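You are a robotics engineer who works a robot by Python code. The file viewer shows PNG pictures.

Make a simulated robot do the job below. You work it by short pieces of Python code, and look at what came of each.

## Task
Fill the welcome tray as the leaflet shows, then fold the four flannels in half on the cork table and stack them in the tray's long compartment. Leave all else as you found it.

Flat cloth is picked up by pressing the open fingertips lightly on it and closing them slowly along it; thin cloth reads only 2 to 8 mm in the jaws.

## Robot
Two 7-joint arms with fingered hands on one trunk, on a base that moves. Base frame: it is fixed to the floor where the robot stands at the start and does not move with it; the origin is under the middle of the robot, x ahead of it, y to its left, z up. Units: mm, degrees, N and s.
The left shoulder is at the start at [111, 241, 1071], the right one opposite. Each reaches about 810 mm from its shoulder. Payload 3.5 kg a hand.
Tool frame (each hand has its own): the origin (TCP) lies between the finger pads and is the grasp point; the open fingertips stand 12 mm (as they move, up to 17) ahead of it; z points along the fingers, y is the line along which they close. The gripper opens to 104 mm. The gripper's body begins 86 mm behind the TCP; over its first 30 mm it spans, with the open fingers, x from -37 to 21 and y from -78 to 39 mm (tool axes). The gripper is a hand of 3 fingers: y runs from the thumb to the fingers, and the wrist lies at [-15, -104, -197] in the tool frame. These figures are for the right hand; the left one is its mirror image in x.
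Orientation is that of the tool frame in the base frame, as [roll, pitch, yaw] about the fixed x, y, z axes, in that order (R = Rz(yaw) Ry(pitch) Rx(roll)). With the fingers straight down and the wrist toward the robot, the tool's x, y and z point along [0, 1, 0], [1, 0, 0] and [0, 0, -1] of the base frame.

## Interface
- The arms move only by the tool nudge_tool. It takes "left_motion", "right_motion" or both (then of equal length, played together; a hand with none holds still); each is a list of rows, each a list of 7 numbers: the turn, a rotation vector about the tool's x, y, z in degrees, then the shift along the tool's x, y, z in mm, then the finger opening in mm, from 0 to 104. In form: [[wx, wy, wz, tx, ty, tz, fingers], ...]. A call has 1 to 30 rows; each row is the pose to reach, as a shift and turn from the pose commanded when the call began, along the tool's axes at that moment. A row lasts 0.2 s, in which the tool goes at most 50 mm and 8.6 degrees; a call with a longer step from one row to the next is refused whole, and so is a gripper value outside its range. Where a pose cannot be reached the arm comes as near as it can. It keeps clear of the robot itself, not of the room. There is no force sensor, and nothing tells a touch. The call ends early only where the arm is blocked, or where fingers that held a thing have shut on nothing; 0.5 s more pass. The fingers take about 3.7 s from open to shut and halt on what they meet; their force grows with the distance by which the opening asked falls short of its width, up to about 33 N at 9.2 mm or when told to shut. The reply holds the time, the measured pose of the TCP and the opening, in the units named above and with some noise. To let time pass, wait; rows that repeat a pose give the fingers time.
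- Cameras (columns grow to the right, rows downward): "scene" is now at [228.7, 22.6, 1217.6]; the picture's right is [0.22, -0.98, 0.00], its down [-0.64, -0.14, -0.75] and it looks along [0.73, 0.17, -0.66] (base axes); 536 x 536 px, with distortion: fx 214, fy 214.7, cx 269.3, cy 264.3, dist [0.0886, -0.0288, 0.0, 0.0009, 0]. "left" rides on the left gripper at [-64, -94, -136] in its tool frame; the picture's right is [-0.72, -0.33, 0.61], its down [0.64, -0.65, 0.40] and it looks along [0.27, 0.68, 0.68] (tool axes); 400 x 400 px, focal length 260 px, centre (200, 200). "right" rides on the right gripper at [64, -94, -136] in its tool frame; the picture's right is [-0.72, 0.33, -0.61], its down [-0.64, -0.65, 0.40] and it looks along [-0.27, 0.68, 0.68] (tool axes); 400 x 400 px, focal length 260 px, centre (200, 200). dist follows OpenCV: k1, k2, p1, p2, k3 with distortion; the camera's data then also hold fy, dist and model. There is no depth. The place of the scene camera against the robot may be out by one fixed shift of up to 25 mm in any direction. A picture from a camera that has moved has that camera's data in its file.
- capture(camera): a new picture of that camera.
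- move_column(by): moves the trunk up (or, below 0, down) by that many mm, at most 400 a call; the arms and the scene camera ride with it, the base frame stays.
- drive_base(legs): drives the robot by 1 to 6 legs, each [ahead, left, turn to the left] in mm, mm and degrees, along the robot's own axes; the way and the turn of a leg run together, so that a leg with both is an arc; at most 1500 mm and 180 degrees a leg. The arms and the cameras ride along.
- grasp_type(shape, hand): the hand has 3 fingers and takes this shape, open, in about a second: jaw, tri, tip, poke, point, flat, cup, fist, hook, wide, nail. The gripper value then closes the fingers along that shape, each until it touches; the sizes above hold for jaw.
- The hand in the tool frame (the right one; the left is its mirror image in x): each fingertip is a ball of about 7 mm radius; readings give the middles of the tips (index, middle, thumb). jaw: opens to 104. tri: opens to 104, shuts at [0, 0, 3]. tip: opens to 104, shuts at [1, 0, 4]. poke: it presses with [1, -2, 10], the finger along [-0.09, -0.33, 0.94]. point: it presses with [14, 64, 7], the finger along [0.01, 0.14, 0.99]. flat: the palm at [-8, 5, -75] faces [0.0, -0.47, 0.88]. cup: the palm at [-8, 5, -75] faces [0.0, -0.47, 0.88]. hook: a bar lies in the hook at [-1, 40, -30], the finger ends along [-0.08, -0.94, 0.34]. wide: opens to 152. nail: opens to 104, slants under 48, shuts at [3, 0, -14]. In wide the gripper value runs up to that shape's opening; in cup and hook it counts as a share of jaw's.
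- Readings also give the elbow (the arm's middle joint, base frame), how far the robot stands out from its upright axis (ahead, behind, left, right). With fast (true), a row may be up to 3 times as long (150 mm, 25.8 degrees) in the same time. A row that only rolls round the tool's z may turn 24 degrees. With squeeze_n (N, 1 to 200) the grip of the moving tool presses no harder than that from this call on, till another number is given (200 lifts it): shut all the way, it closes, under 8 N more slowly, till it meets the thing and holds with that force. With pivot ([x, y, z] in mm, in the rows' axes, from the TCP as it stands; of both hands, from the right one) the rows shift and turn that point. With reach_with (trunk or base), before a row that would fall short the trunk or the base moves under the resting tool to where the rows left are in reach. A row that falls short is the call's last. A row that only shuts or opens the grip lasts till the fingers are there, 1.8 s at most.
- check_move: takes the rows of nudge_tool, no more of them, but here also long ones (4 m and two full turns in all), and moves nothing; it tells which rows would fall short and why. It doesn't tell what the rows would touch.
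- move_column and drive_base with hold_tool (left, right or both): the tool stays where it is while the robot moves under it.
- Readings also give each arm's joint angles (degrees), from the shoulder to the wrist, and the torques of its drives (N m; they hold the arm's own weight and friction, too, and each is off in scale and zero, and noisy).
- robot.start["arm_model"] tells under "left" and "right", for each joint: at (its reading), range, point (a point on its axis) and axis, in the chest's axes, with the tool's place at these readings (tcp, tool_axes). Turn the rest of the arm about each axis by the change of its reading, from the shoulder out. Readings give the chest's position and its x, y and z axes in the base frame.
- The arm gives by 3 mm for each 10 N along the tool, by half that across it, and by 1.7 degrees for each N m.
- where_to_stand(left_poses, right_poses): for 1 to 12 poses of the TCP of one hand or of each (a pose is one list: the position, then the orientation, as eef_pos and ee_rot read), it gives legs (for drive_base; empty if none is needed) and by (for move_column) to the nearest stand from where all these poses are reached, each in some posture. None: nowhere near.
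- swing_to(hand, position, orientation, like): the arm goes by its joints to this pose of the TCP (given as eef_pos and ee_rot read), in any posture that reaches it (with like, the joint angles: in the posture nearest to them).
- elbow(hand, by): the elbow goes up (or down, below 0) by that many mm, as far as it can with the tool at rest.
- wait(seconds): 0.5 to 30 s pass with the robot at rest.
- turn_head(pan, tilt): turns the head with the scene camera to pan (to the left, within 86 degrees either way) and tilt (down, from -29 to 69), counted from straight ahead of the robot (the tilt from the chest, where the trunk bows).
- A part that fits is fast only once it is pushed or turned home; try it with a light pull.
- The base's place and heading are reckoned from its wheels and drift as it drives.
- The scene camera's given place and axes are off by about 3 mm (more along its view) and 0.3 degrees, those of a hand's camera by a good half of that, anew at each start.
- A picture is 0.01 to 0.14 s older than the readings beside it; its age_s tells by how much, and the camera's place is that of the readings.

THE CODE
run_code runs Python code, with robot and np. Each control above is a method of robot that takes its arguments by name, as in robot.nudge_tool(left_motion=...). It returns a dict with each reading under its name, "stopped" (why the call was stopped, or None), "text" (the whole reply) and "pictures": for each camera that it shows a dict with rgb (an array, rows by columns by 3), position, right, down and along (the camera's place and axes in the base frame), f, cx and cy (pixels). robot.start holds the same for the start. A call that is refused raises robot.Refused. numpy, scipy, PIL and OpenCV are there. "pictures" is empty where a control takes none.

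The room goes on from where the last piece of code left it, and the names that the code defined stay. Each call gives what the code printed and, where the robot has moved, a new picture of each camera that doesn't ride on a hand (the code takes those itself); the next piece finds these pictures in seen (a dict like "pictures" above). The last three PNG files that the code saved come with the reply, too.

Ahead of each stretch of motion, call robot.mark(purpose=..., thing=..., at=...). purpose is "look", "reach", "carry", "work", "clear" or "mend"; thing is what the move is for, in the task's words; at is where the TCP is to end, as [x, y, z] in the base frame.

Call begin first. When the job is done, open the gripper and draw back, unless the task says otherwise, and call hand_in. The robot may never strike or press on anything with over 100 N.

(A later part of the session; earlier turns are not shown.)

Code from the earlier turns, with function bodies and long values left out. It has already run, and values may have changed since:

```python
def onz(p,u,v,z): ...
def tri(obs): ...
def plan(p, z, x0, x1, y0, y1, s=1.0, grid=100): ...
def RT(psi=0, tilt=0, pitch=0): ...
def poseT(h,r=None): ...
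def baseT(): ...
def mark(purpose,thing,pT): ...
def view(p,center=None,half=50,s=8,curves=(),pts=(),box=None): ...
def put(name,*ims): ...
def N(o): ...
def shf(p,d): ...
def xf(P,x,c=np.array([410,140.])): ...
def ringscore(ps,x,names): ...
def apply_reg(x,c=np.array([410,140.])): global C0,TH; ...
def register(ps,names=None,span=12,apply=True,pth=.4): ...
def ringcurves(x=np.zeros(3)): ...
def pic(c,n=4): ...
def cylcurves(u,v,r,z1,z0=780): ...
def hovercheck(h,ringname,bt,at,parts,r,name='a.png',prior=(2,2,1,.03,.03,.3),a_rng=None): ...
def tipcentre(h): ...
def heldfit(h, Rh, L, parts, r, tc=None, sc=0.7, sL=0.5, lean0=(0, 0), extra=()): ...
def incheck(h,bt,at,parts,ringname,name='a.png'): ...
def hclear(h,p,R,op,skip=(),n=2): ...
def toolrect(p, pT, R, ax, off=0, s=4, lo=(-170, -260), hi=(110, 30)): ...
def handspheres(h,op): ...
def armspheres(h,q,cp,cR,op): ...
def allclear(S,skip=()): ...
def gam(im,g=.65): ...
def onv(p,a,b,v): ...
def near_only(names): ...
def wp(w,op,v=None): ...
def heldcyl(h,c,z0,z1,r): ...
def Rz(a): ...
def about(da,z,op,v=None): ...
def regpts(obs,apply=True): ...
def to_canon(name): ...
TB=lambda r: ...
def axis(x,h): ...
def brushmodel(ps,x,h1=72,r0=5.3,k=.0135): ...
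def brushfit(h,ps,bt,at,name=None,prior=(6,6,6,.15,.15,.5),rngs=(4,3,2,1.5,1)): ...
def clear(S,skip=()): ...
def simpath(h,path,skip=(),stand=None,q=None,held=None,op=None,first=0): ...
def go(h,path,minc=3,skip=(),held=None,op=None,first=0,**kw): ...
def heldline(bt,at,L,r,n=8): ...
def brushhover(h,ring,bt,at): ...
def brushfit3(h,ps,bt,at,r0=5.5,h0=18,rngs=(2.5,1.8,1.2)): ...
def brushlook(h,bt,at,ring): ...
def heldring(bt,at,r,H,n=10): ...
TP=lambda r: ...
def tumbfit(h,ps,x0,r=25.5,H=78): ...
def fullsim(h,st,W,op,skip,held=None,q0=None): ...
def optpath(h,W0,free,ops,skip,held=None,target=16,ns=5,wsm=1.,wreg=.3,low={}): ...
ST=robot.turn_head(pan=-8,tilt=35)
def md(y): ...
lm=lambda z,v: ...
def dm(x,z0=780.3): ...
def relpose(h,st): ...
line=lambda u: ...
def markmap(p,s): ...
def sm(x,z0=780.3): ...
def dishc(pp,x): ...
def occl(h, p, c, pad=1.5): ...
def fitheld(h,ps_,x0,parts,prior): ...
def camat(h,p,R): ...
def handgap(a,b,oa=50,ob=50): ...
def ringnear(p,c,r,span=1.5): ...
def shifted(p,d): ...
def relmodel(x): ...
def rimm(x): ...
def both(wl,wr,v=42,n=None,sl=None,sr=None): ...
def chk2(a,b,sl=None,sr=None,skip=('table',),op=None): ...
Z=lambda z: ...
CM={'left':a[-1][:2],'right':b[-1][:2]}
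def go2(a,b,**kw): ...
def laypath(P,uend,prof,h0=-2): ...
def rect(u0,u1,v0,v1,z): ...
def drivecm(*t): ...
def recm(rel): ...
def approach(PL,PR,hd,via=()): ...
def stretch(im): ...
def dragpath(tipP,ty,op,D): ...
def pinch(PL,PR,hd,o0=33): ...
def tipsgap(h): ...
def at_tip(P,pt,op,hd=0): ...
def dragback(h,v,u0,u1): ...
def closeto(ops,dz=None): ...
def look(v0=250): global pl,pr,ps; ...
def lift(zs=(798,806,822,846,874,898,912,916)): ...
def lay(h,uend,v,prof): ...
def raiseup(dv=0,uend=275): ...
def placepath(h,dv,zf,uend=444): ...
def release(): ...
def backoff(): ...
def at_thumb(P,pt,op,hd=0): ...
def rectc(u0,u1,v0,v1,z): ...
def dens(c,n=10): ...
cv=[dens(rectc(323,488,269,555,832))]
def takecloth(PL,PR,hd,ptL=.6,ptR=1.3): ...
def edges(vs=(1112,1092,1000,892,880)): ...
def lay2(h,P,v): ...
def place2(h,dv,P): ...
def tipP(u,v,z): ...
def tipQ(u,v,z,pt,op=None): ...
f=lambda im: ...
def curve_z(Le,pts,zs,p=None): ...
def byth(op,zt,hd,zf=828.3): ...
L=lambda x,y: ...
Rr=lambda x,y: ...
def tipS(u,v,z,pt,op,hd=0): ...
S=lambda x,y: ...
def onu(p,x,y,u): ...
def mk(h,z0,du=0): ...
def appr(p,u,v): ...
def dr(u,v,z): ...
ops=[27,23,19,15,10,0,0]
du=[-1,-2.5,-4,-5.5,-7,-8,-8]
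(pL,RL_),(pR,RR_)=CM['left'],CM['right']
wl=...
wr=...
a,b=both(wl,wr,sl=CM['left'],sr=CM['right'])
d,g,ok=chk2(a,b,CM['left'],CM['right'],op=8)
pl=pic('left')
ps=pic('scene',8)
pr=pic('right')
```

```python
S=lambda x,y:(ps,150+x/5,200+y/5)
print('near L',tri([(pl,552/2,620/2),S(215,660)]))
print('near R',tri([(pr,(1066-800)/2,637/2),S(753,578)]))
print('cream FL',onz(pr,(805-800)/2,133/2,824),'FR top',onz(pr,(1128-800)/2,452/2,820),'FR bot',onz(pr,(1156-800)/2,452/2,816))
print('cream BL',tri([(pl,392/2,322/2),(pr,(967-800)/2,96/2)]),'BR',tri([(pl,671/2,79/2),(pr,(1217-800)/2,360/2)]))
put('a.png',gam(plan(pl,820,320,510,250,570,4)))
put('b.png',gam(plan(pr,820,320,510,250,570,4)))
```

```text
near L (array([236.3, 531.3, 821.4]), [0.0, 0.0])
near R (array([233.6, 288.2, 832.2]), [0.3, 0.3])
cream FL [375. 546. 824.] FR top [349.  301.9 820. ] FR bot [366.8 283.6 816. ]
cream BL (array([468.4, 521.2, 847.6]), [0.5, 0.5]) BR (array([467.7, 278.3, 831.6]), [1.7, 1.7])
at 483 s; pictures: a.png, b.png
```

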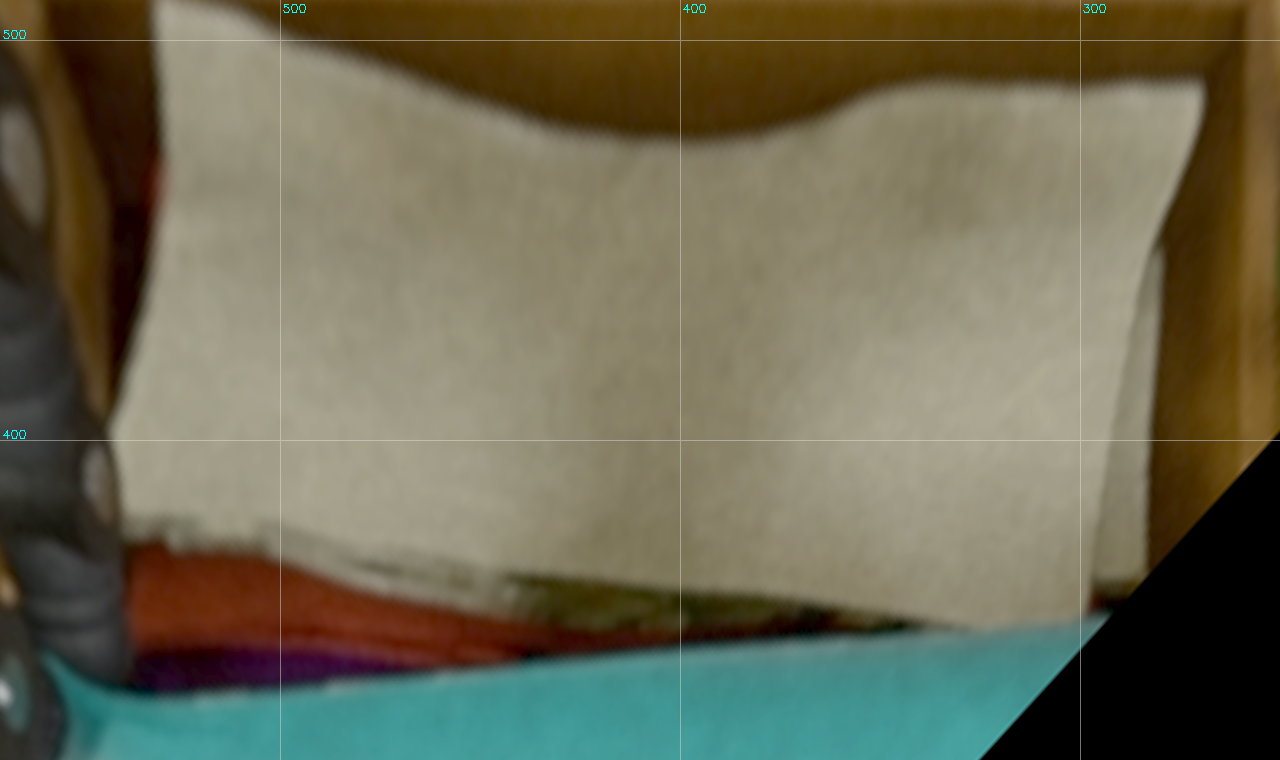

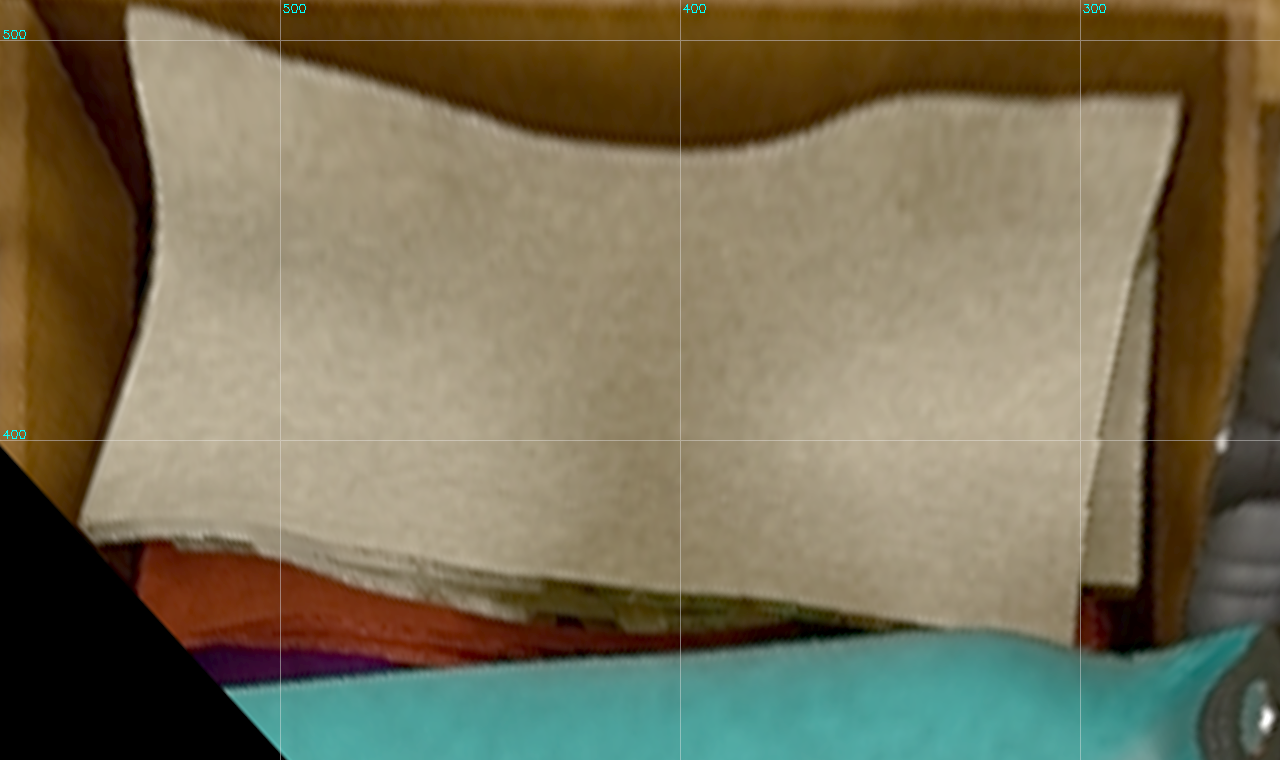

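```python
a=place2('left',3,[(270,946,2),(303,943,3),(338,934,5),(372,919,8),(404,900,11),(431,883,13),(451,869,15),(462,862,15),(466,860,15)])
b=place2('right',4,[(270,944,2),(303,939,3),(337,928,5),(370,911,8),(401,891,11),(427,872,13),(446,857,15),(457,849,15),(461,847,15)])
mark('carry','teal flannel',b[-1][0])
d,g,ok=chk2(a,b,CM['left'],CM['right'],op=8);assert ok and d>3
go2(a,b);print(tipsgap('left'),tipsgap('right'))
pl=pic('left');pr=pic('right');ps=pic('scene')
put('a.png',gam(view(pl,box=(0,0,400,400),s=2,curves=cv)),gam(view(pr,box=(0,0,400,400),s=2,curves=cv)))
put('b.png',gam(view(ps,box=(170,230,320,330),s=8,curves=cv)))
```

```text
sim left rows 9 ikerr 0.0 margin 30 q [ 97.  10. -84.  49.  41. -51.  55.] [('wback', 20, (8, 0)), ('wleft', 32, (8, 9)), ('leaflet', 40, (8, 34)), ('tfloor', 54, (8, 18))]
 sim right rows 9 ikerr 0.0 margin 32 q [ 96.   9. -86.  48.  42. -49.  55.] [('wback', 12, (8, 0)), ('wright', 33, (8, 9)), ('tfloor', 41, (8, 18)), ('trayblock', 48, (8, 9))]
 gap 23 every row is in reach
t 485.0 left stopped None T [465.1 513.1 860.1] open 0.0 q [97.6, 10.8, -87.2, 50.0, 42.6, -50.3, 56.4] chest [-241.3  420.9 1080.9] ('err', array([-0.9,  0.1,  0.1]), np.float64(0.2))
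t 485.0 right stopped None T [460.2 318.7 847.8] open 4.3 q [99.6, 9.7, -95.2, 49.4, 46.6, -46.6, 59.6] chest [-241.3  420.9 1080.9] ('err', array([-0.8, -1.3,  0.8]), np.float64(0.4))
[14.2 15. ] [15.9 17.8]
box (0, 0, 400, 400) s 2
box (0, 0, 400, 400) s 2
box (170, 230, 320, 330) s 8
at 486 s; pictures: scene, a.png, b.png
```

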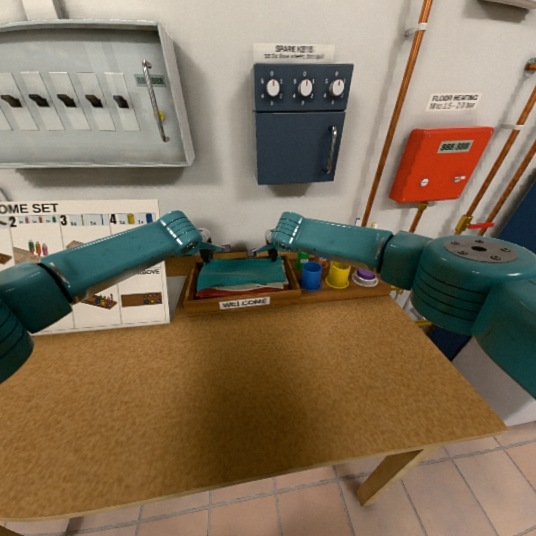

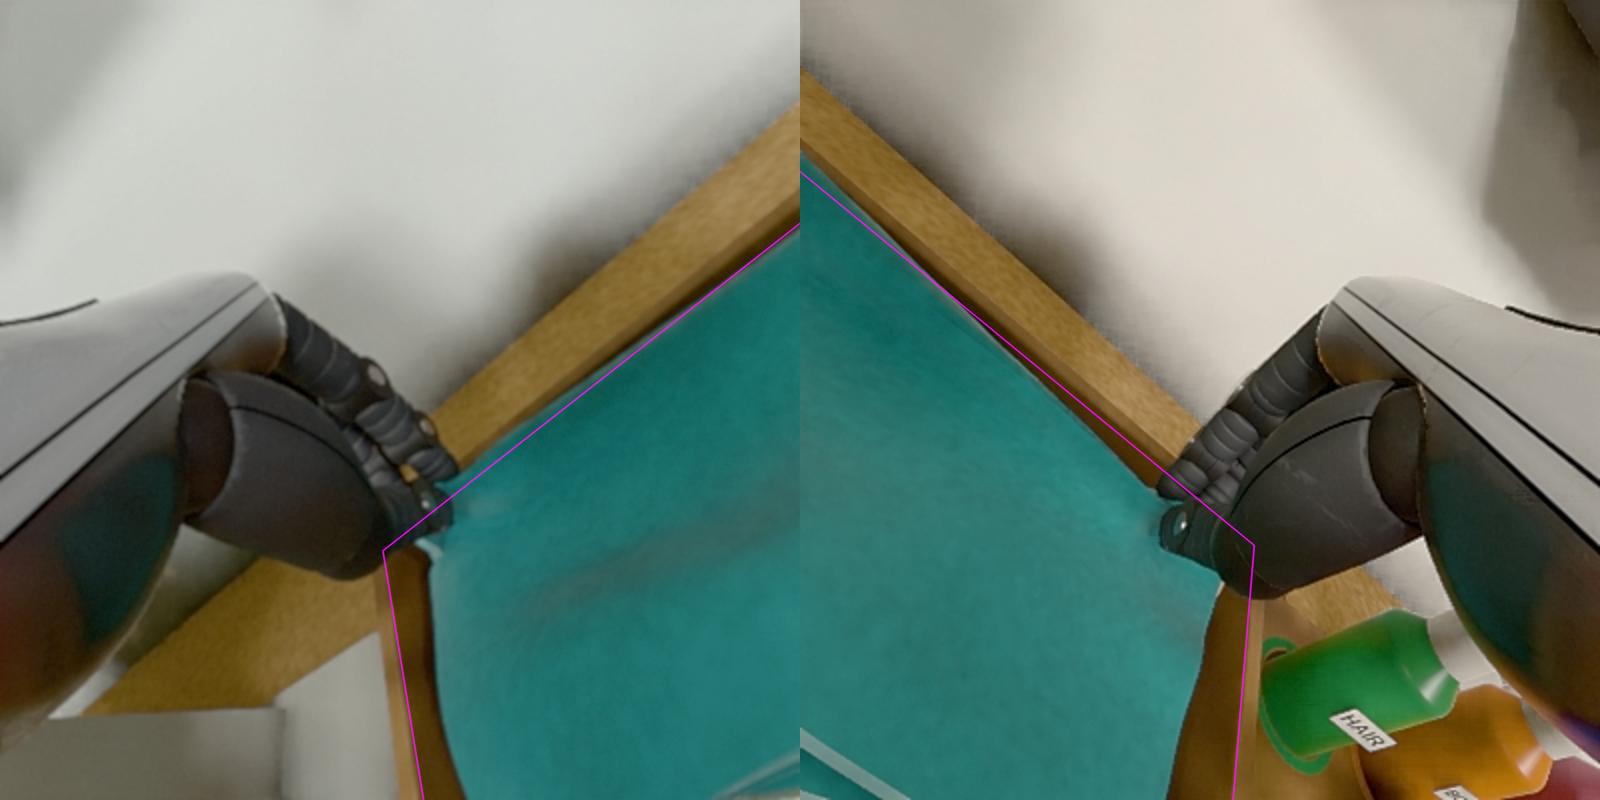

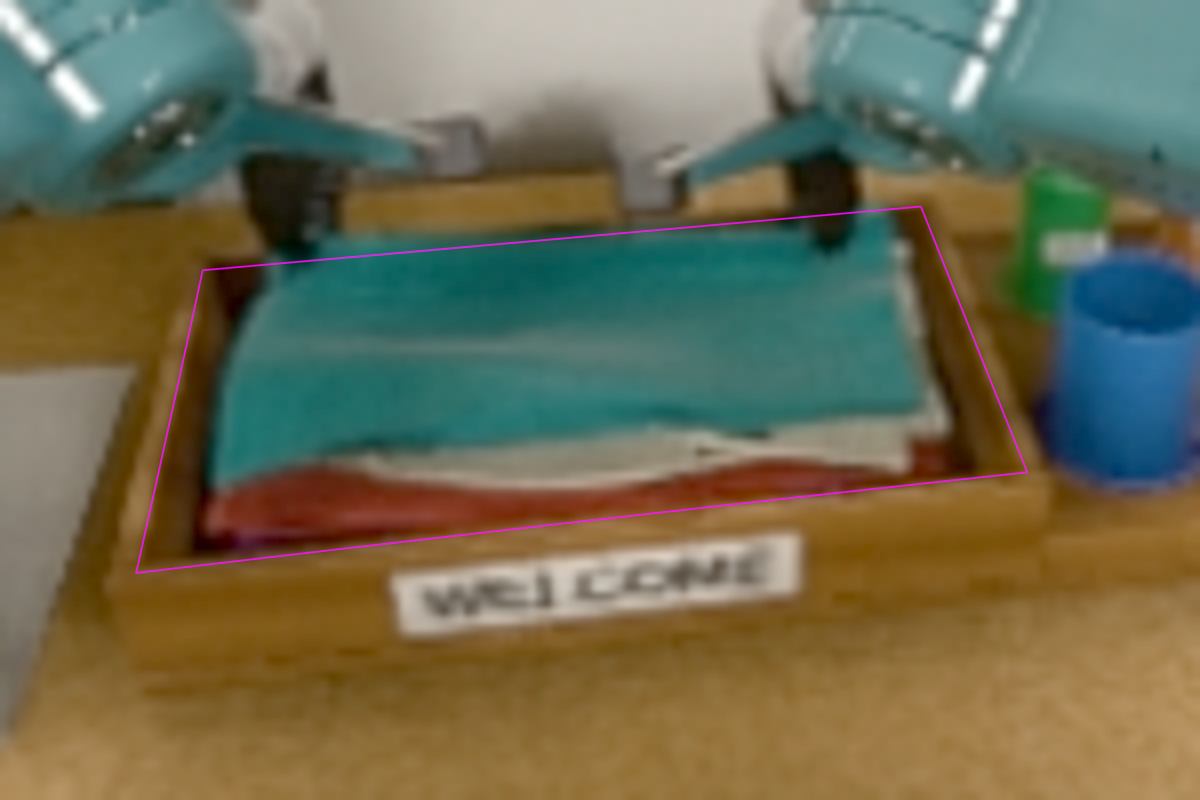

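```python
mark('clear','teal flannel',(415,318,925))
(pL,RL_),(pR,RR_)=CM['left'],CM['right']
go2([(pL+[-2,0,1],RL_,22)],[(pR+[-2,0,2],RR_,22)])
prof=((-2,11,15,26),(-4,32,13,32),(-18,58,10,38),(-45,76,6,42))
a=[(pL+[du,0,dz],RT(0,0,pt),o) for du,dz,pt,o in prof];b=[(pR+[du,0,dz*1.1],RT(1,0,pt),o) for du,dz,pt,o in prof]
d,g,ok=chk2(a,b,CM['left'],CM['right']);assert ok and d>3
go2(a,b)
pl=pic('left');pr=pic('right');ps=pic('scene',8)
put('a.png',gam(view(pl,box=(130,130,400,400),s=3,curves=cv)),gam(view(pr,box=(0,130,270,400),s=3,curves=cv)))
put('b.png',gam(view(ps,box=(180,245,310,315),s=11)))
put('c.png',gam(plan(pl,830,300,510,380,570,3.5)),gam(plan(pr,830,300,510,250,440,3.5)))
```

```text
t 486.9 left stopped None T [463.2 512.9 861.1] open 23.6 q [97.6, 11.3, -87.2, 51.3, 42.1, -50.9, 57.2] chest [-241.2  420.9 1080.8] ('err', array([-0.8, -0.1,  0.1]), np.float64(0.3))
t 486.9 right stopped None T [458.5 317.9 849.7] open 23.2 q [99.8, 10.3, -95.2, 50.7, 46.2, -47.2, 60.2] chest [-241.2  420.9 1080.8] ('err', array([-0.5, -2.1,  0.7]), np.float64(0.53))
 sim left rows 4 ikerr 0.0 margin 33 q [105.  14. -80.  59.  54. -69.  49.] [('wback', 32, (0, 0)), ('leaflet', 41, (0, 34)), ('wleft', 42, (0, 9)), ('tfloor', 62, (0, 18))]
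 sim right rows 4 ikerr 0.0 margin 33 q [106.  14. -84.  59.  57. -65.  49.] [('wback', 21, (0, 9)), ('wright', 40, (0, 9)), ('tfloor', 51, (0, 18)), ('trayblock', 59, (0, 9))]
 gap 26 every row is in reach
t 488.2 left stopped None T [419.5 512.  935.2] open 40.9 q [106.5, 14.8, -84.1, 60.3, 55.7, -67.1, 51.2] chest [-240.8  420.9 1080. ] ('err', array([-1.5, -1. , -0.8]), np.float64(0.61))
t 488.2 right stopped None T [415.8 318.6 930.9] open 40.9 q [109.7, 14.6, -91.5, 60.1, 61.7, -62.5, 51.4] chest [-240.8  420.9 1080. ] ('err', array([-0.2, -1.4,  0.3]), np.float64(0.59))
box (130, 130, 400, 400) s 3
box (0, 130, 270, 400) s 3
box (180, 245, 310, 315) s 11
at 488 s; pictures: scene, a.png, b.png, c.png
```

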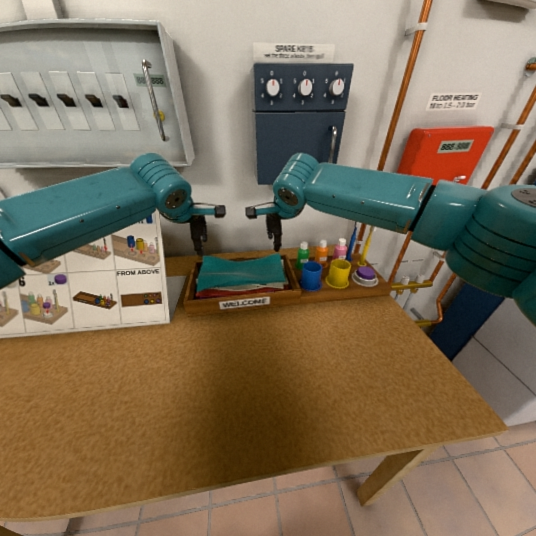

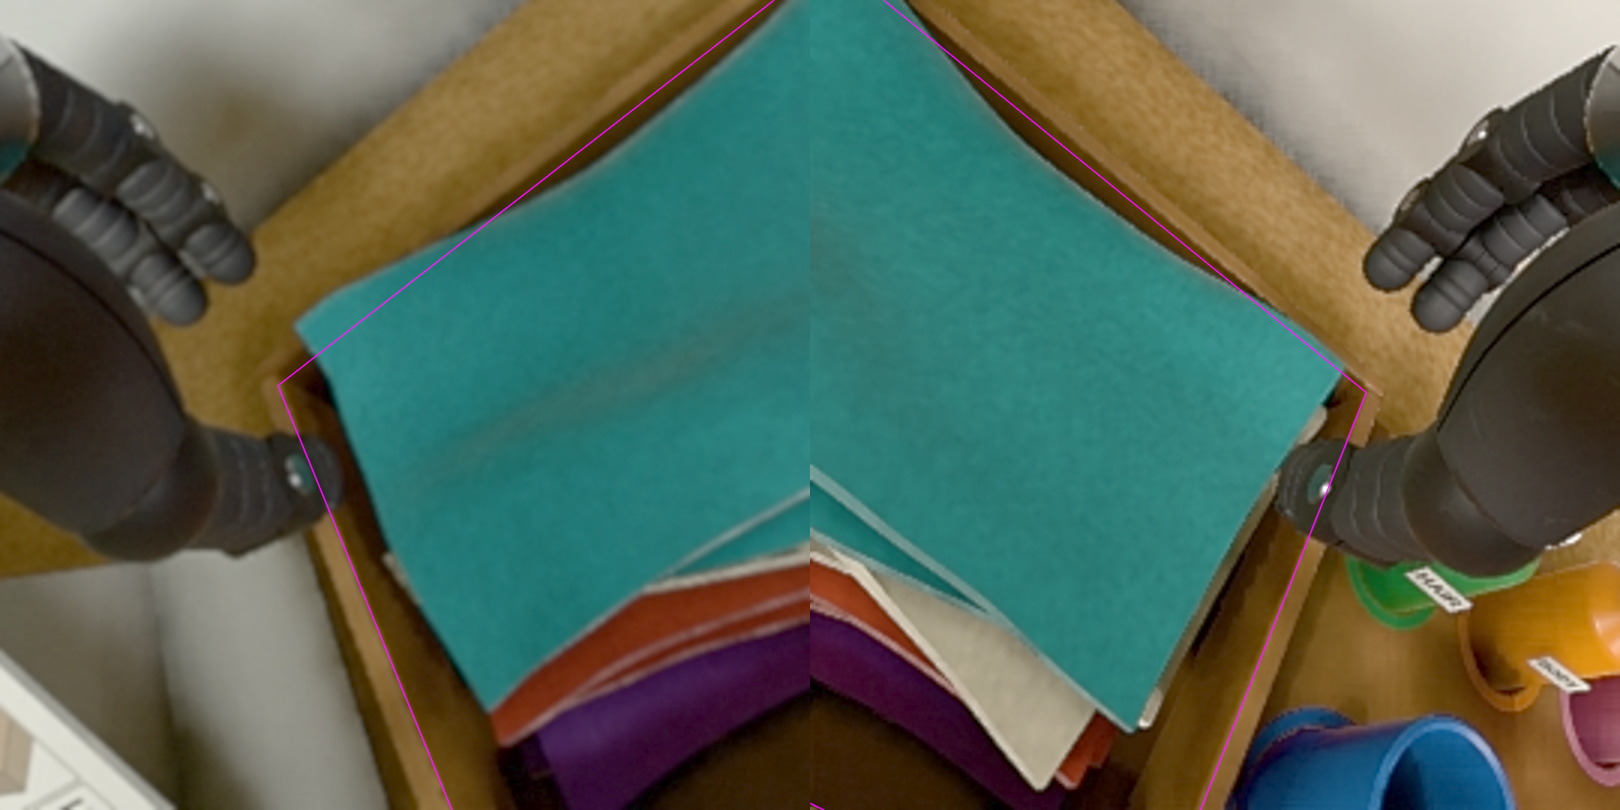

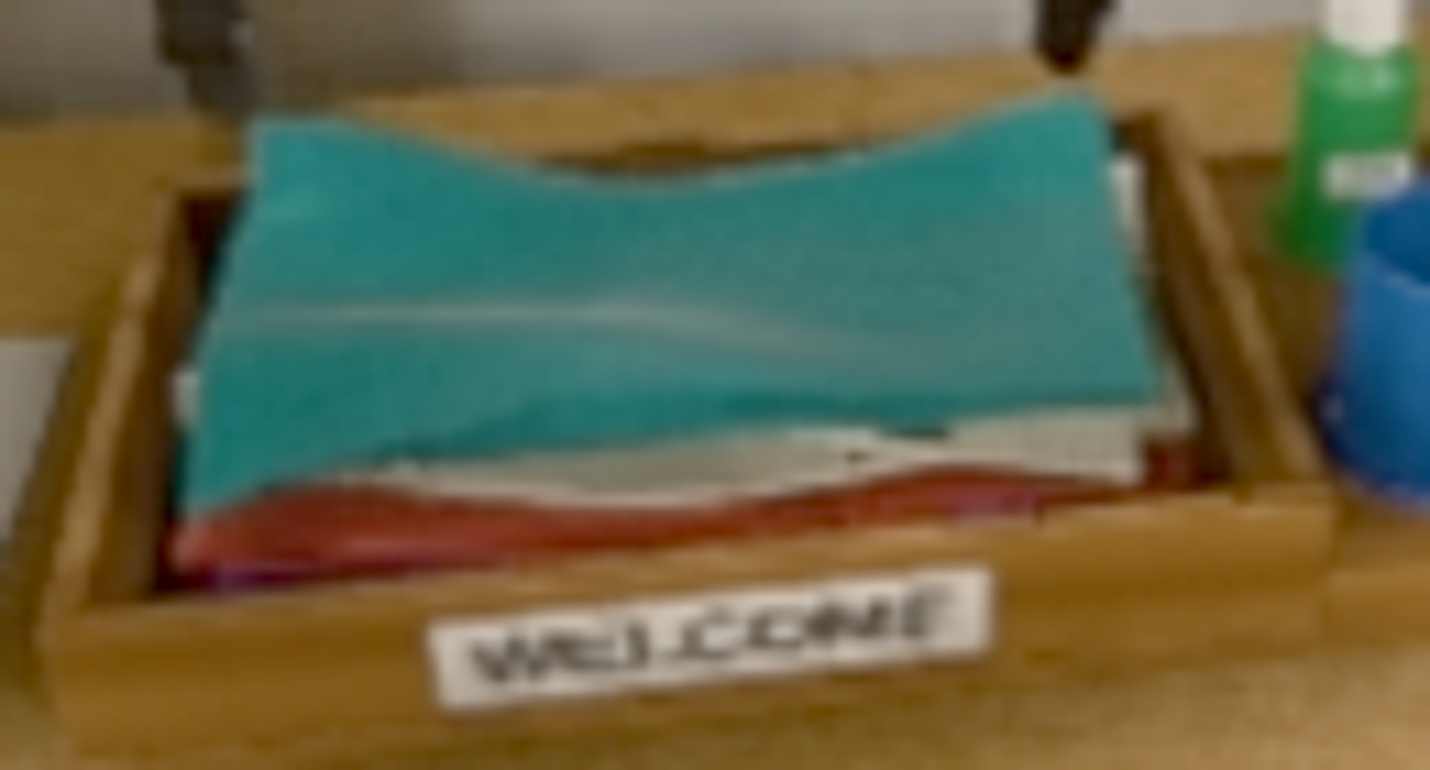

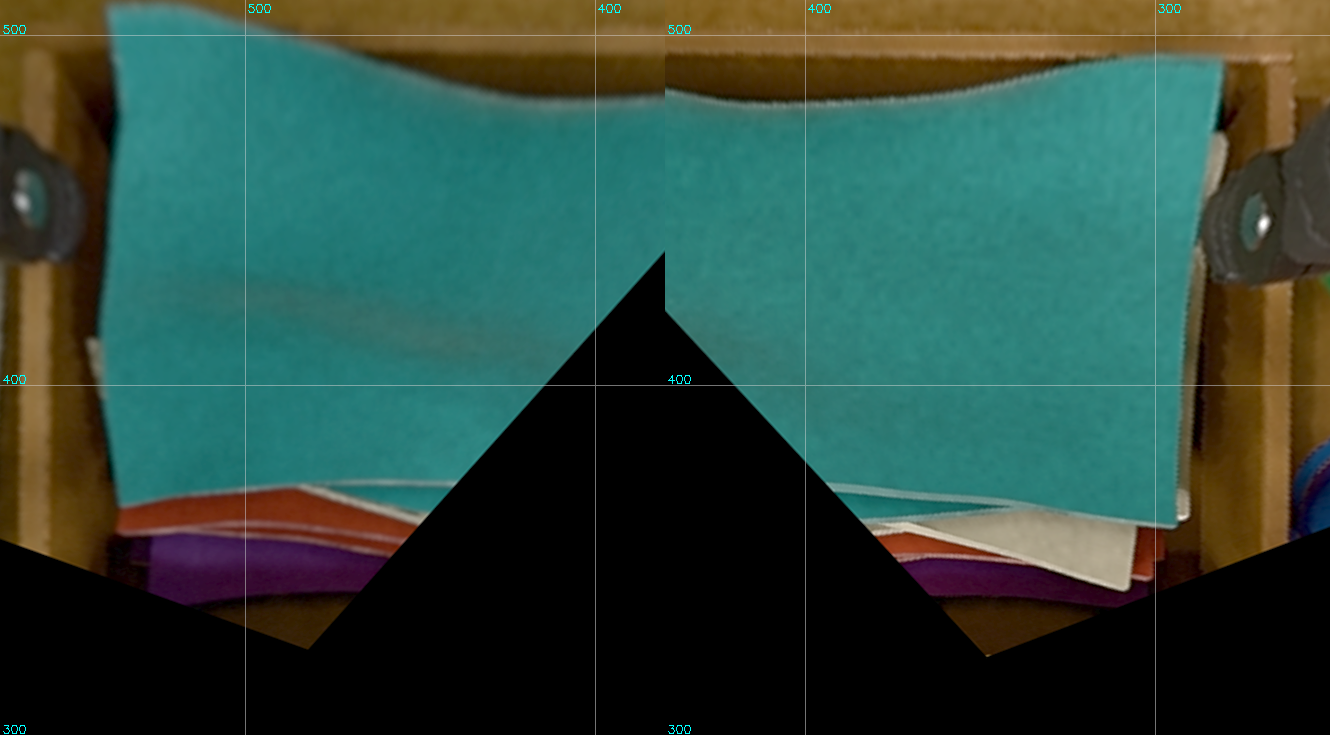

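```python
pl=pic('left',8);pr=pic('right',8)
L=lambda x,y:(pl,130+x/3,130+y/3);Rr=lambda x,y:(pr,(x-810)/3,130+y/3);S=lambda x,y:(ps,180+x/11,245+y/11)
print('teal FL',tri([L(492,714),S(185,520)]))
print('teal BL',tri([L(296,325),S(252,122)]))
print('teal FR',tri([Rr(1135,733),S(1160,405)]))
print('teal BR',tri([Rr(1343,368),S(1098,92)]))
print('cream peek back',tri([L(385,555),S(180,375)]),'front',tri([L(410,595),S(182,420)]))
print('cream FR top',tri([Rr(1042,790),S(1142,482)]),'bot',tri([Rr(1148,727),S(1195,432)]))
print('red FL',tri([L(502,747),S(178,560)]))
put('a.png',gam(view(pl,box=(230,280,400,400),s=9)))
put('b.png',gam(view(ps,box=(188,262,248,302),s=22)))
```

```text
teal FL (array([366.7, 538.6, 820.2]), [0.0, 0.0])
teal BL (array([480.7, 526.1, 861.5]), [0.0, 0.0])
teal FR (array([359.1, 295. , 830.8]), [1.4, 1.4])
teal BR (array([474.5, 290.3, 851.1]), [0.4, 0.4])
cream peek back (array([413.7, 544.1, 828.8]), [0.4, 0.4]) front (array([401.8, 543.6, 823.7]), [0.9, 0.9])
cream FR top (array([343.2, 304.1, 819.3]), [0.1, 0.1]) bot (array([365.9, 284.5, 814.1]), [0.3, 0.3])
red FL (array([360.7, 541.7, 813.4]), [0.9, 0.9])
box (230, 280, 400, 400) s 9
box (188, 262, 248, 302) s 22
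at 488 s; pictures: a.png, b.png
```

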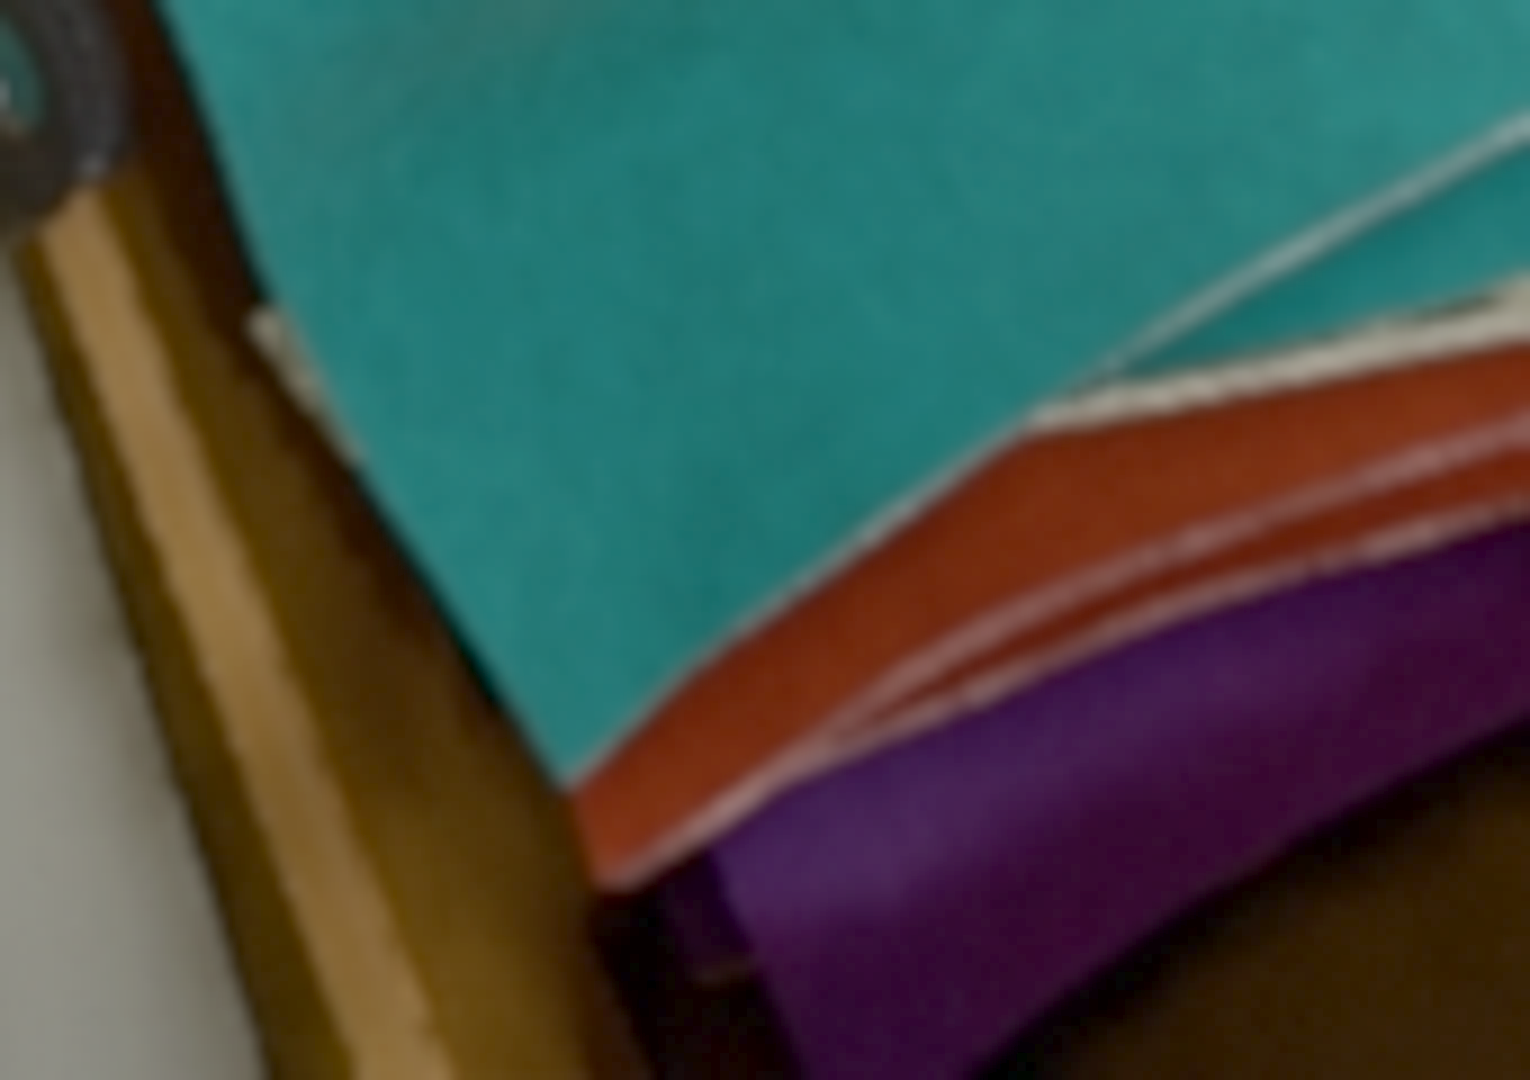

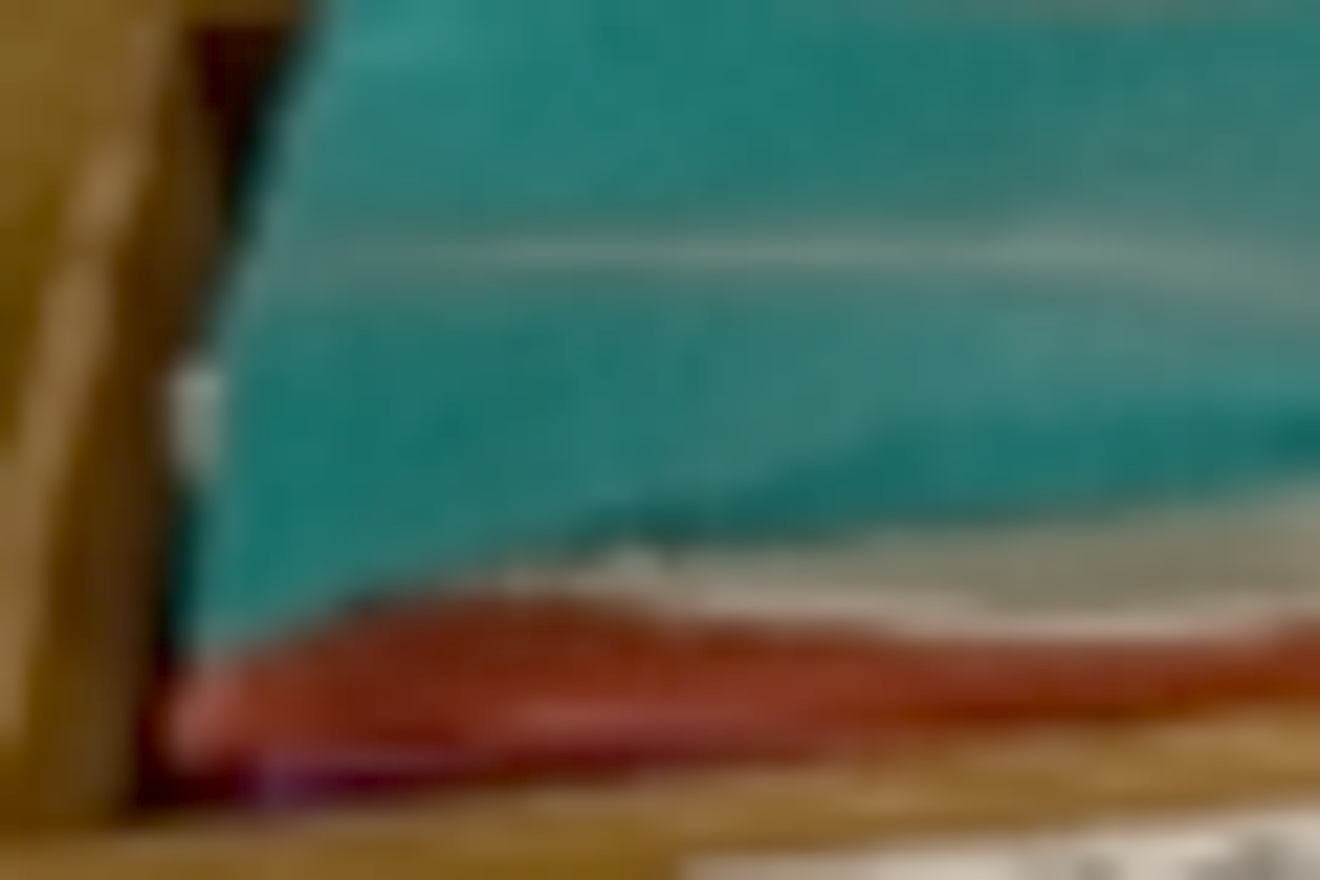

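```python
Lf=np.array([(298,322),(330,297),(380,272),(450,238),(520,205),(600,160),(700,90)])/3+130
curve_z(Lf,[(180+x/11,245+y/11) for x,y in ((290,120),(340,120),(400,135),(470,158),(560,178))],np.arange(820,880,2.))
Lr=np.array([(1340-810,365),(1290-810,325),(1230-810,285),(1170-810,248),(1100-810,202),(1020-810,130)])/3+[0,130]
curve_z(Lr,[(180+x/11,245+y/11) for x,y in ((1060,92),(1010,104),(950,125),(880,150))],np.arange(820,880,2.),pr)
print(pl['position'],pr['position'],baseT())
put('a.png',gam(plan(pl,850,330,520,380,570,4)),gam(plan(pr,845,330,520,250,440,4)))
```

```text
[482.2, 516.4, 860.2]
[479.9, 502.9, 860.3]
[482.2, 488.0, 852.3]
[487.7, 470.6, 839.1]
[488.5, 446.2, 828.9]
[471.9, 301.7, 854.2]
[475.9, 315.6, 849.1]
[480.5, 332.5, 840.6]
[484.8, 352.9, 831.2]
[ 310.4  448.5 1059.9] [ 307.6  381.4 1053.7] [-330.5  419.2   -1. ]
at 488 s; pictures: a.png
```

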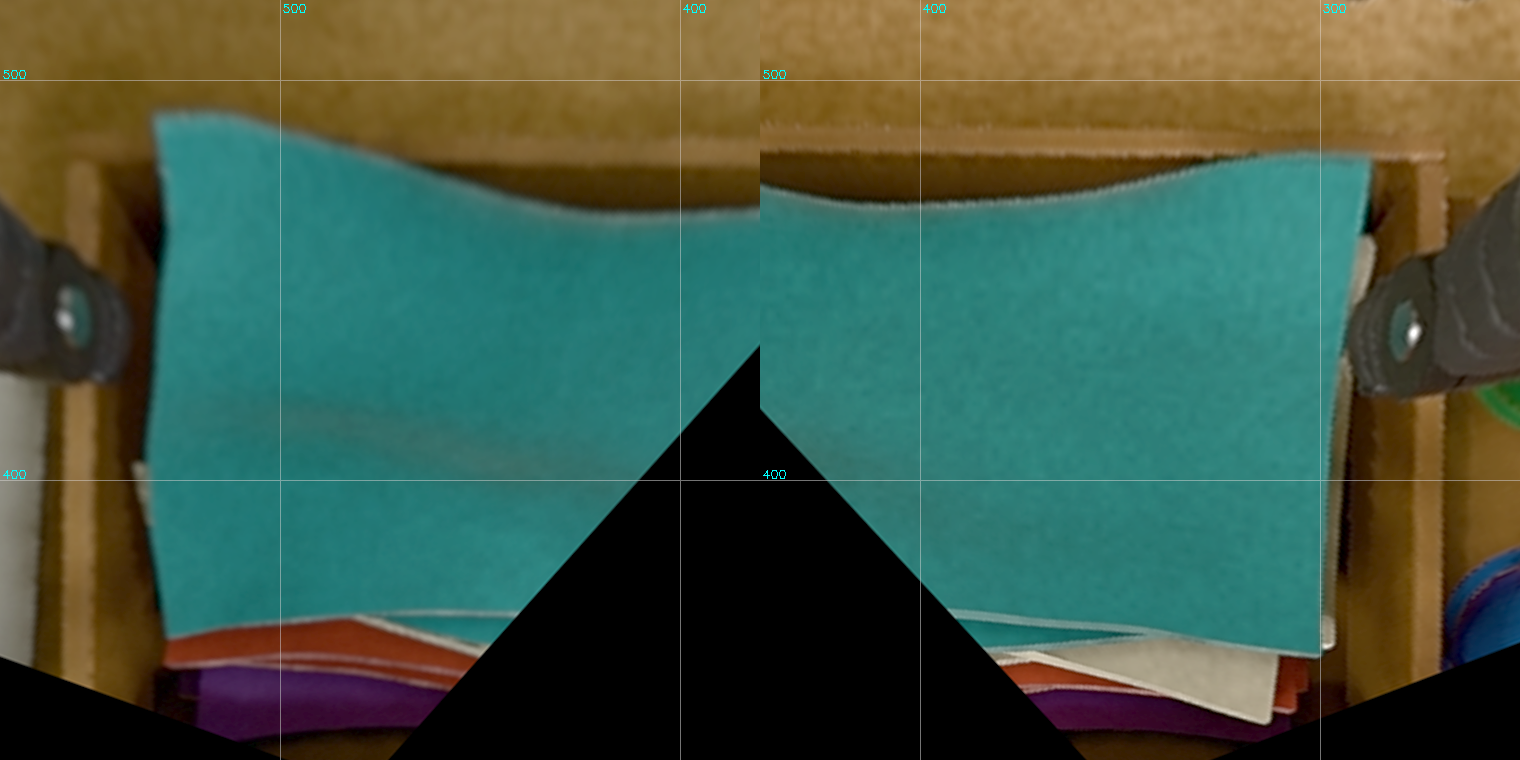

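```python
import inspect
ps=pic('scene',6);pl=pic('left',6);pr=pic('right',6)
put('a.png',view(ps,center=[405,412,820],half=70,s=7,curves=cv))
put('b.png',view(pl,box=(0,0,400,400),s=2.4),view(pr,box=(0,0,400,400),s=2.4))
put('c.png',view(ps,box=(0,0,536,536),s=1.8))
print(CM, baseT())
```

```text
box (173, 208, 313, 348) s 7
box (0, 0, 400, 400) s 2.4
box (0, 0, 400, 400) s 2.4
box (0, 0, 536, 536) s 1.8
{'left': (array([421., 513., 936.]), array([[ 0. ,  1. ,  0.1],
       [ 1. ,  0. ,  0. ],
       [ 0. ,  0.1, -1. ]])), 'right': (array([416. , 320. , 930.6]), array([[-0. ,  1. ,  0.1],
       [ 1. ,  0. ,  0. ],
       [ 0. ,  0.1, -1. ]]))} [-330.5  419.2   -1. ]
at 488 s; pictures: a.png, b.png, c.png
```

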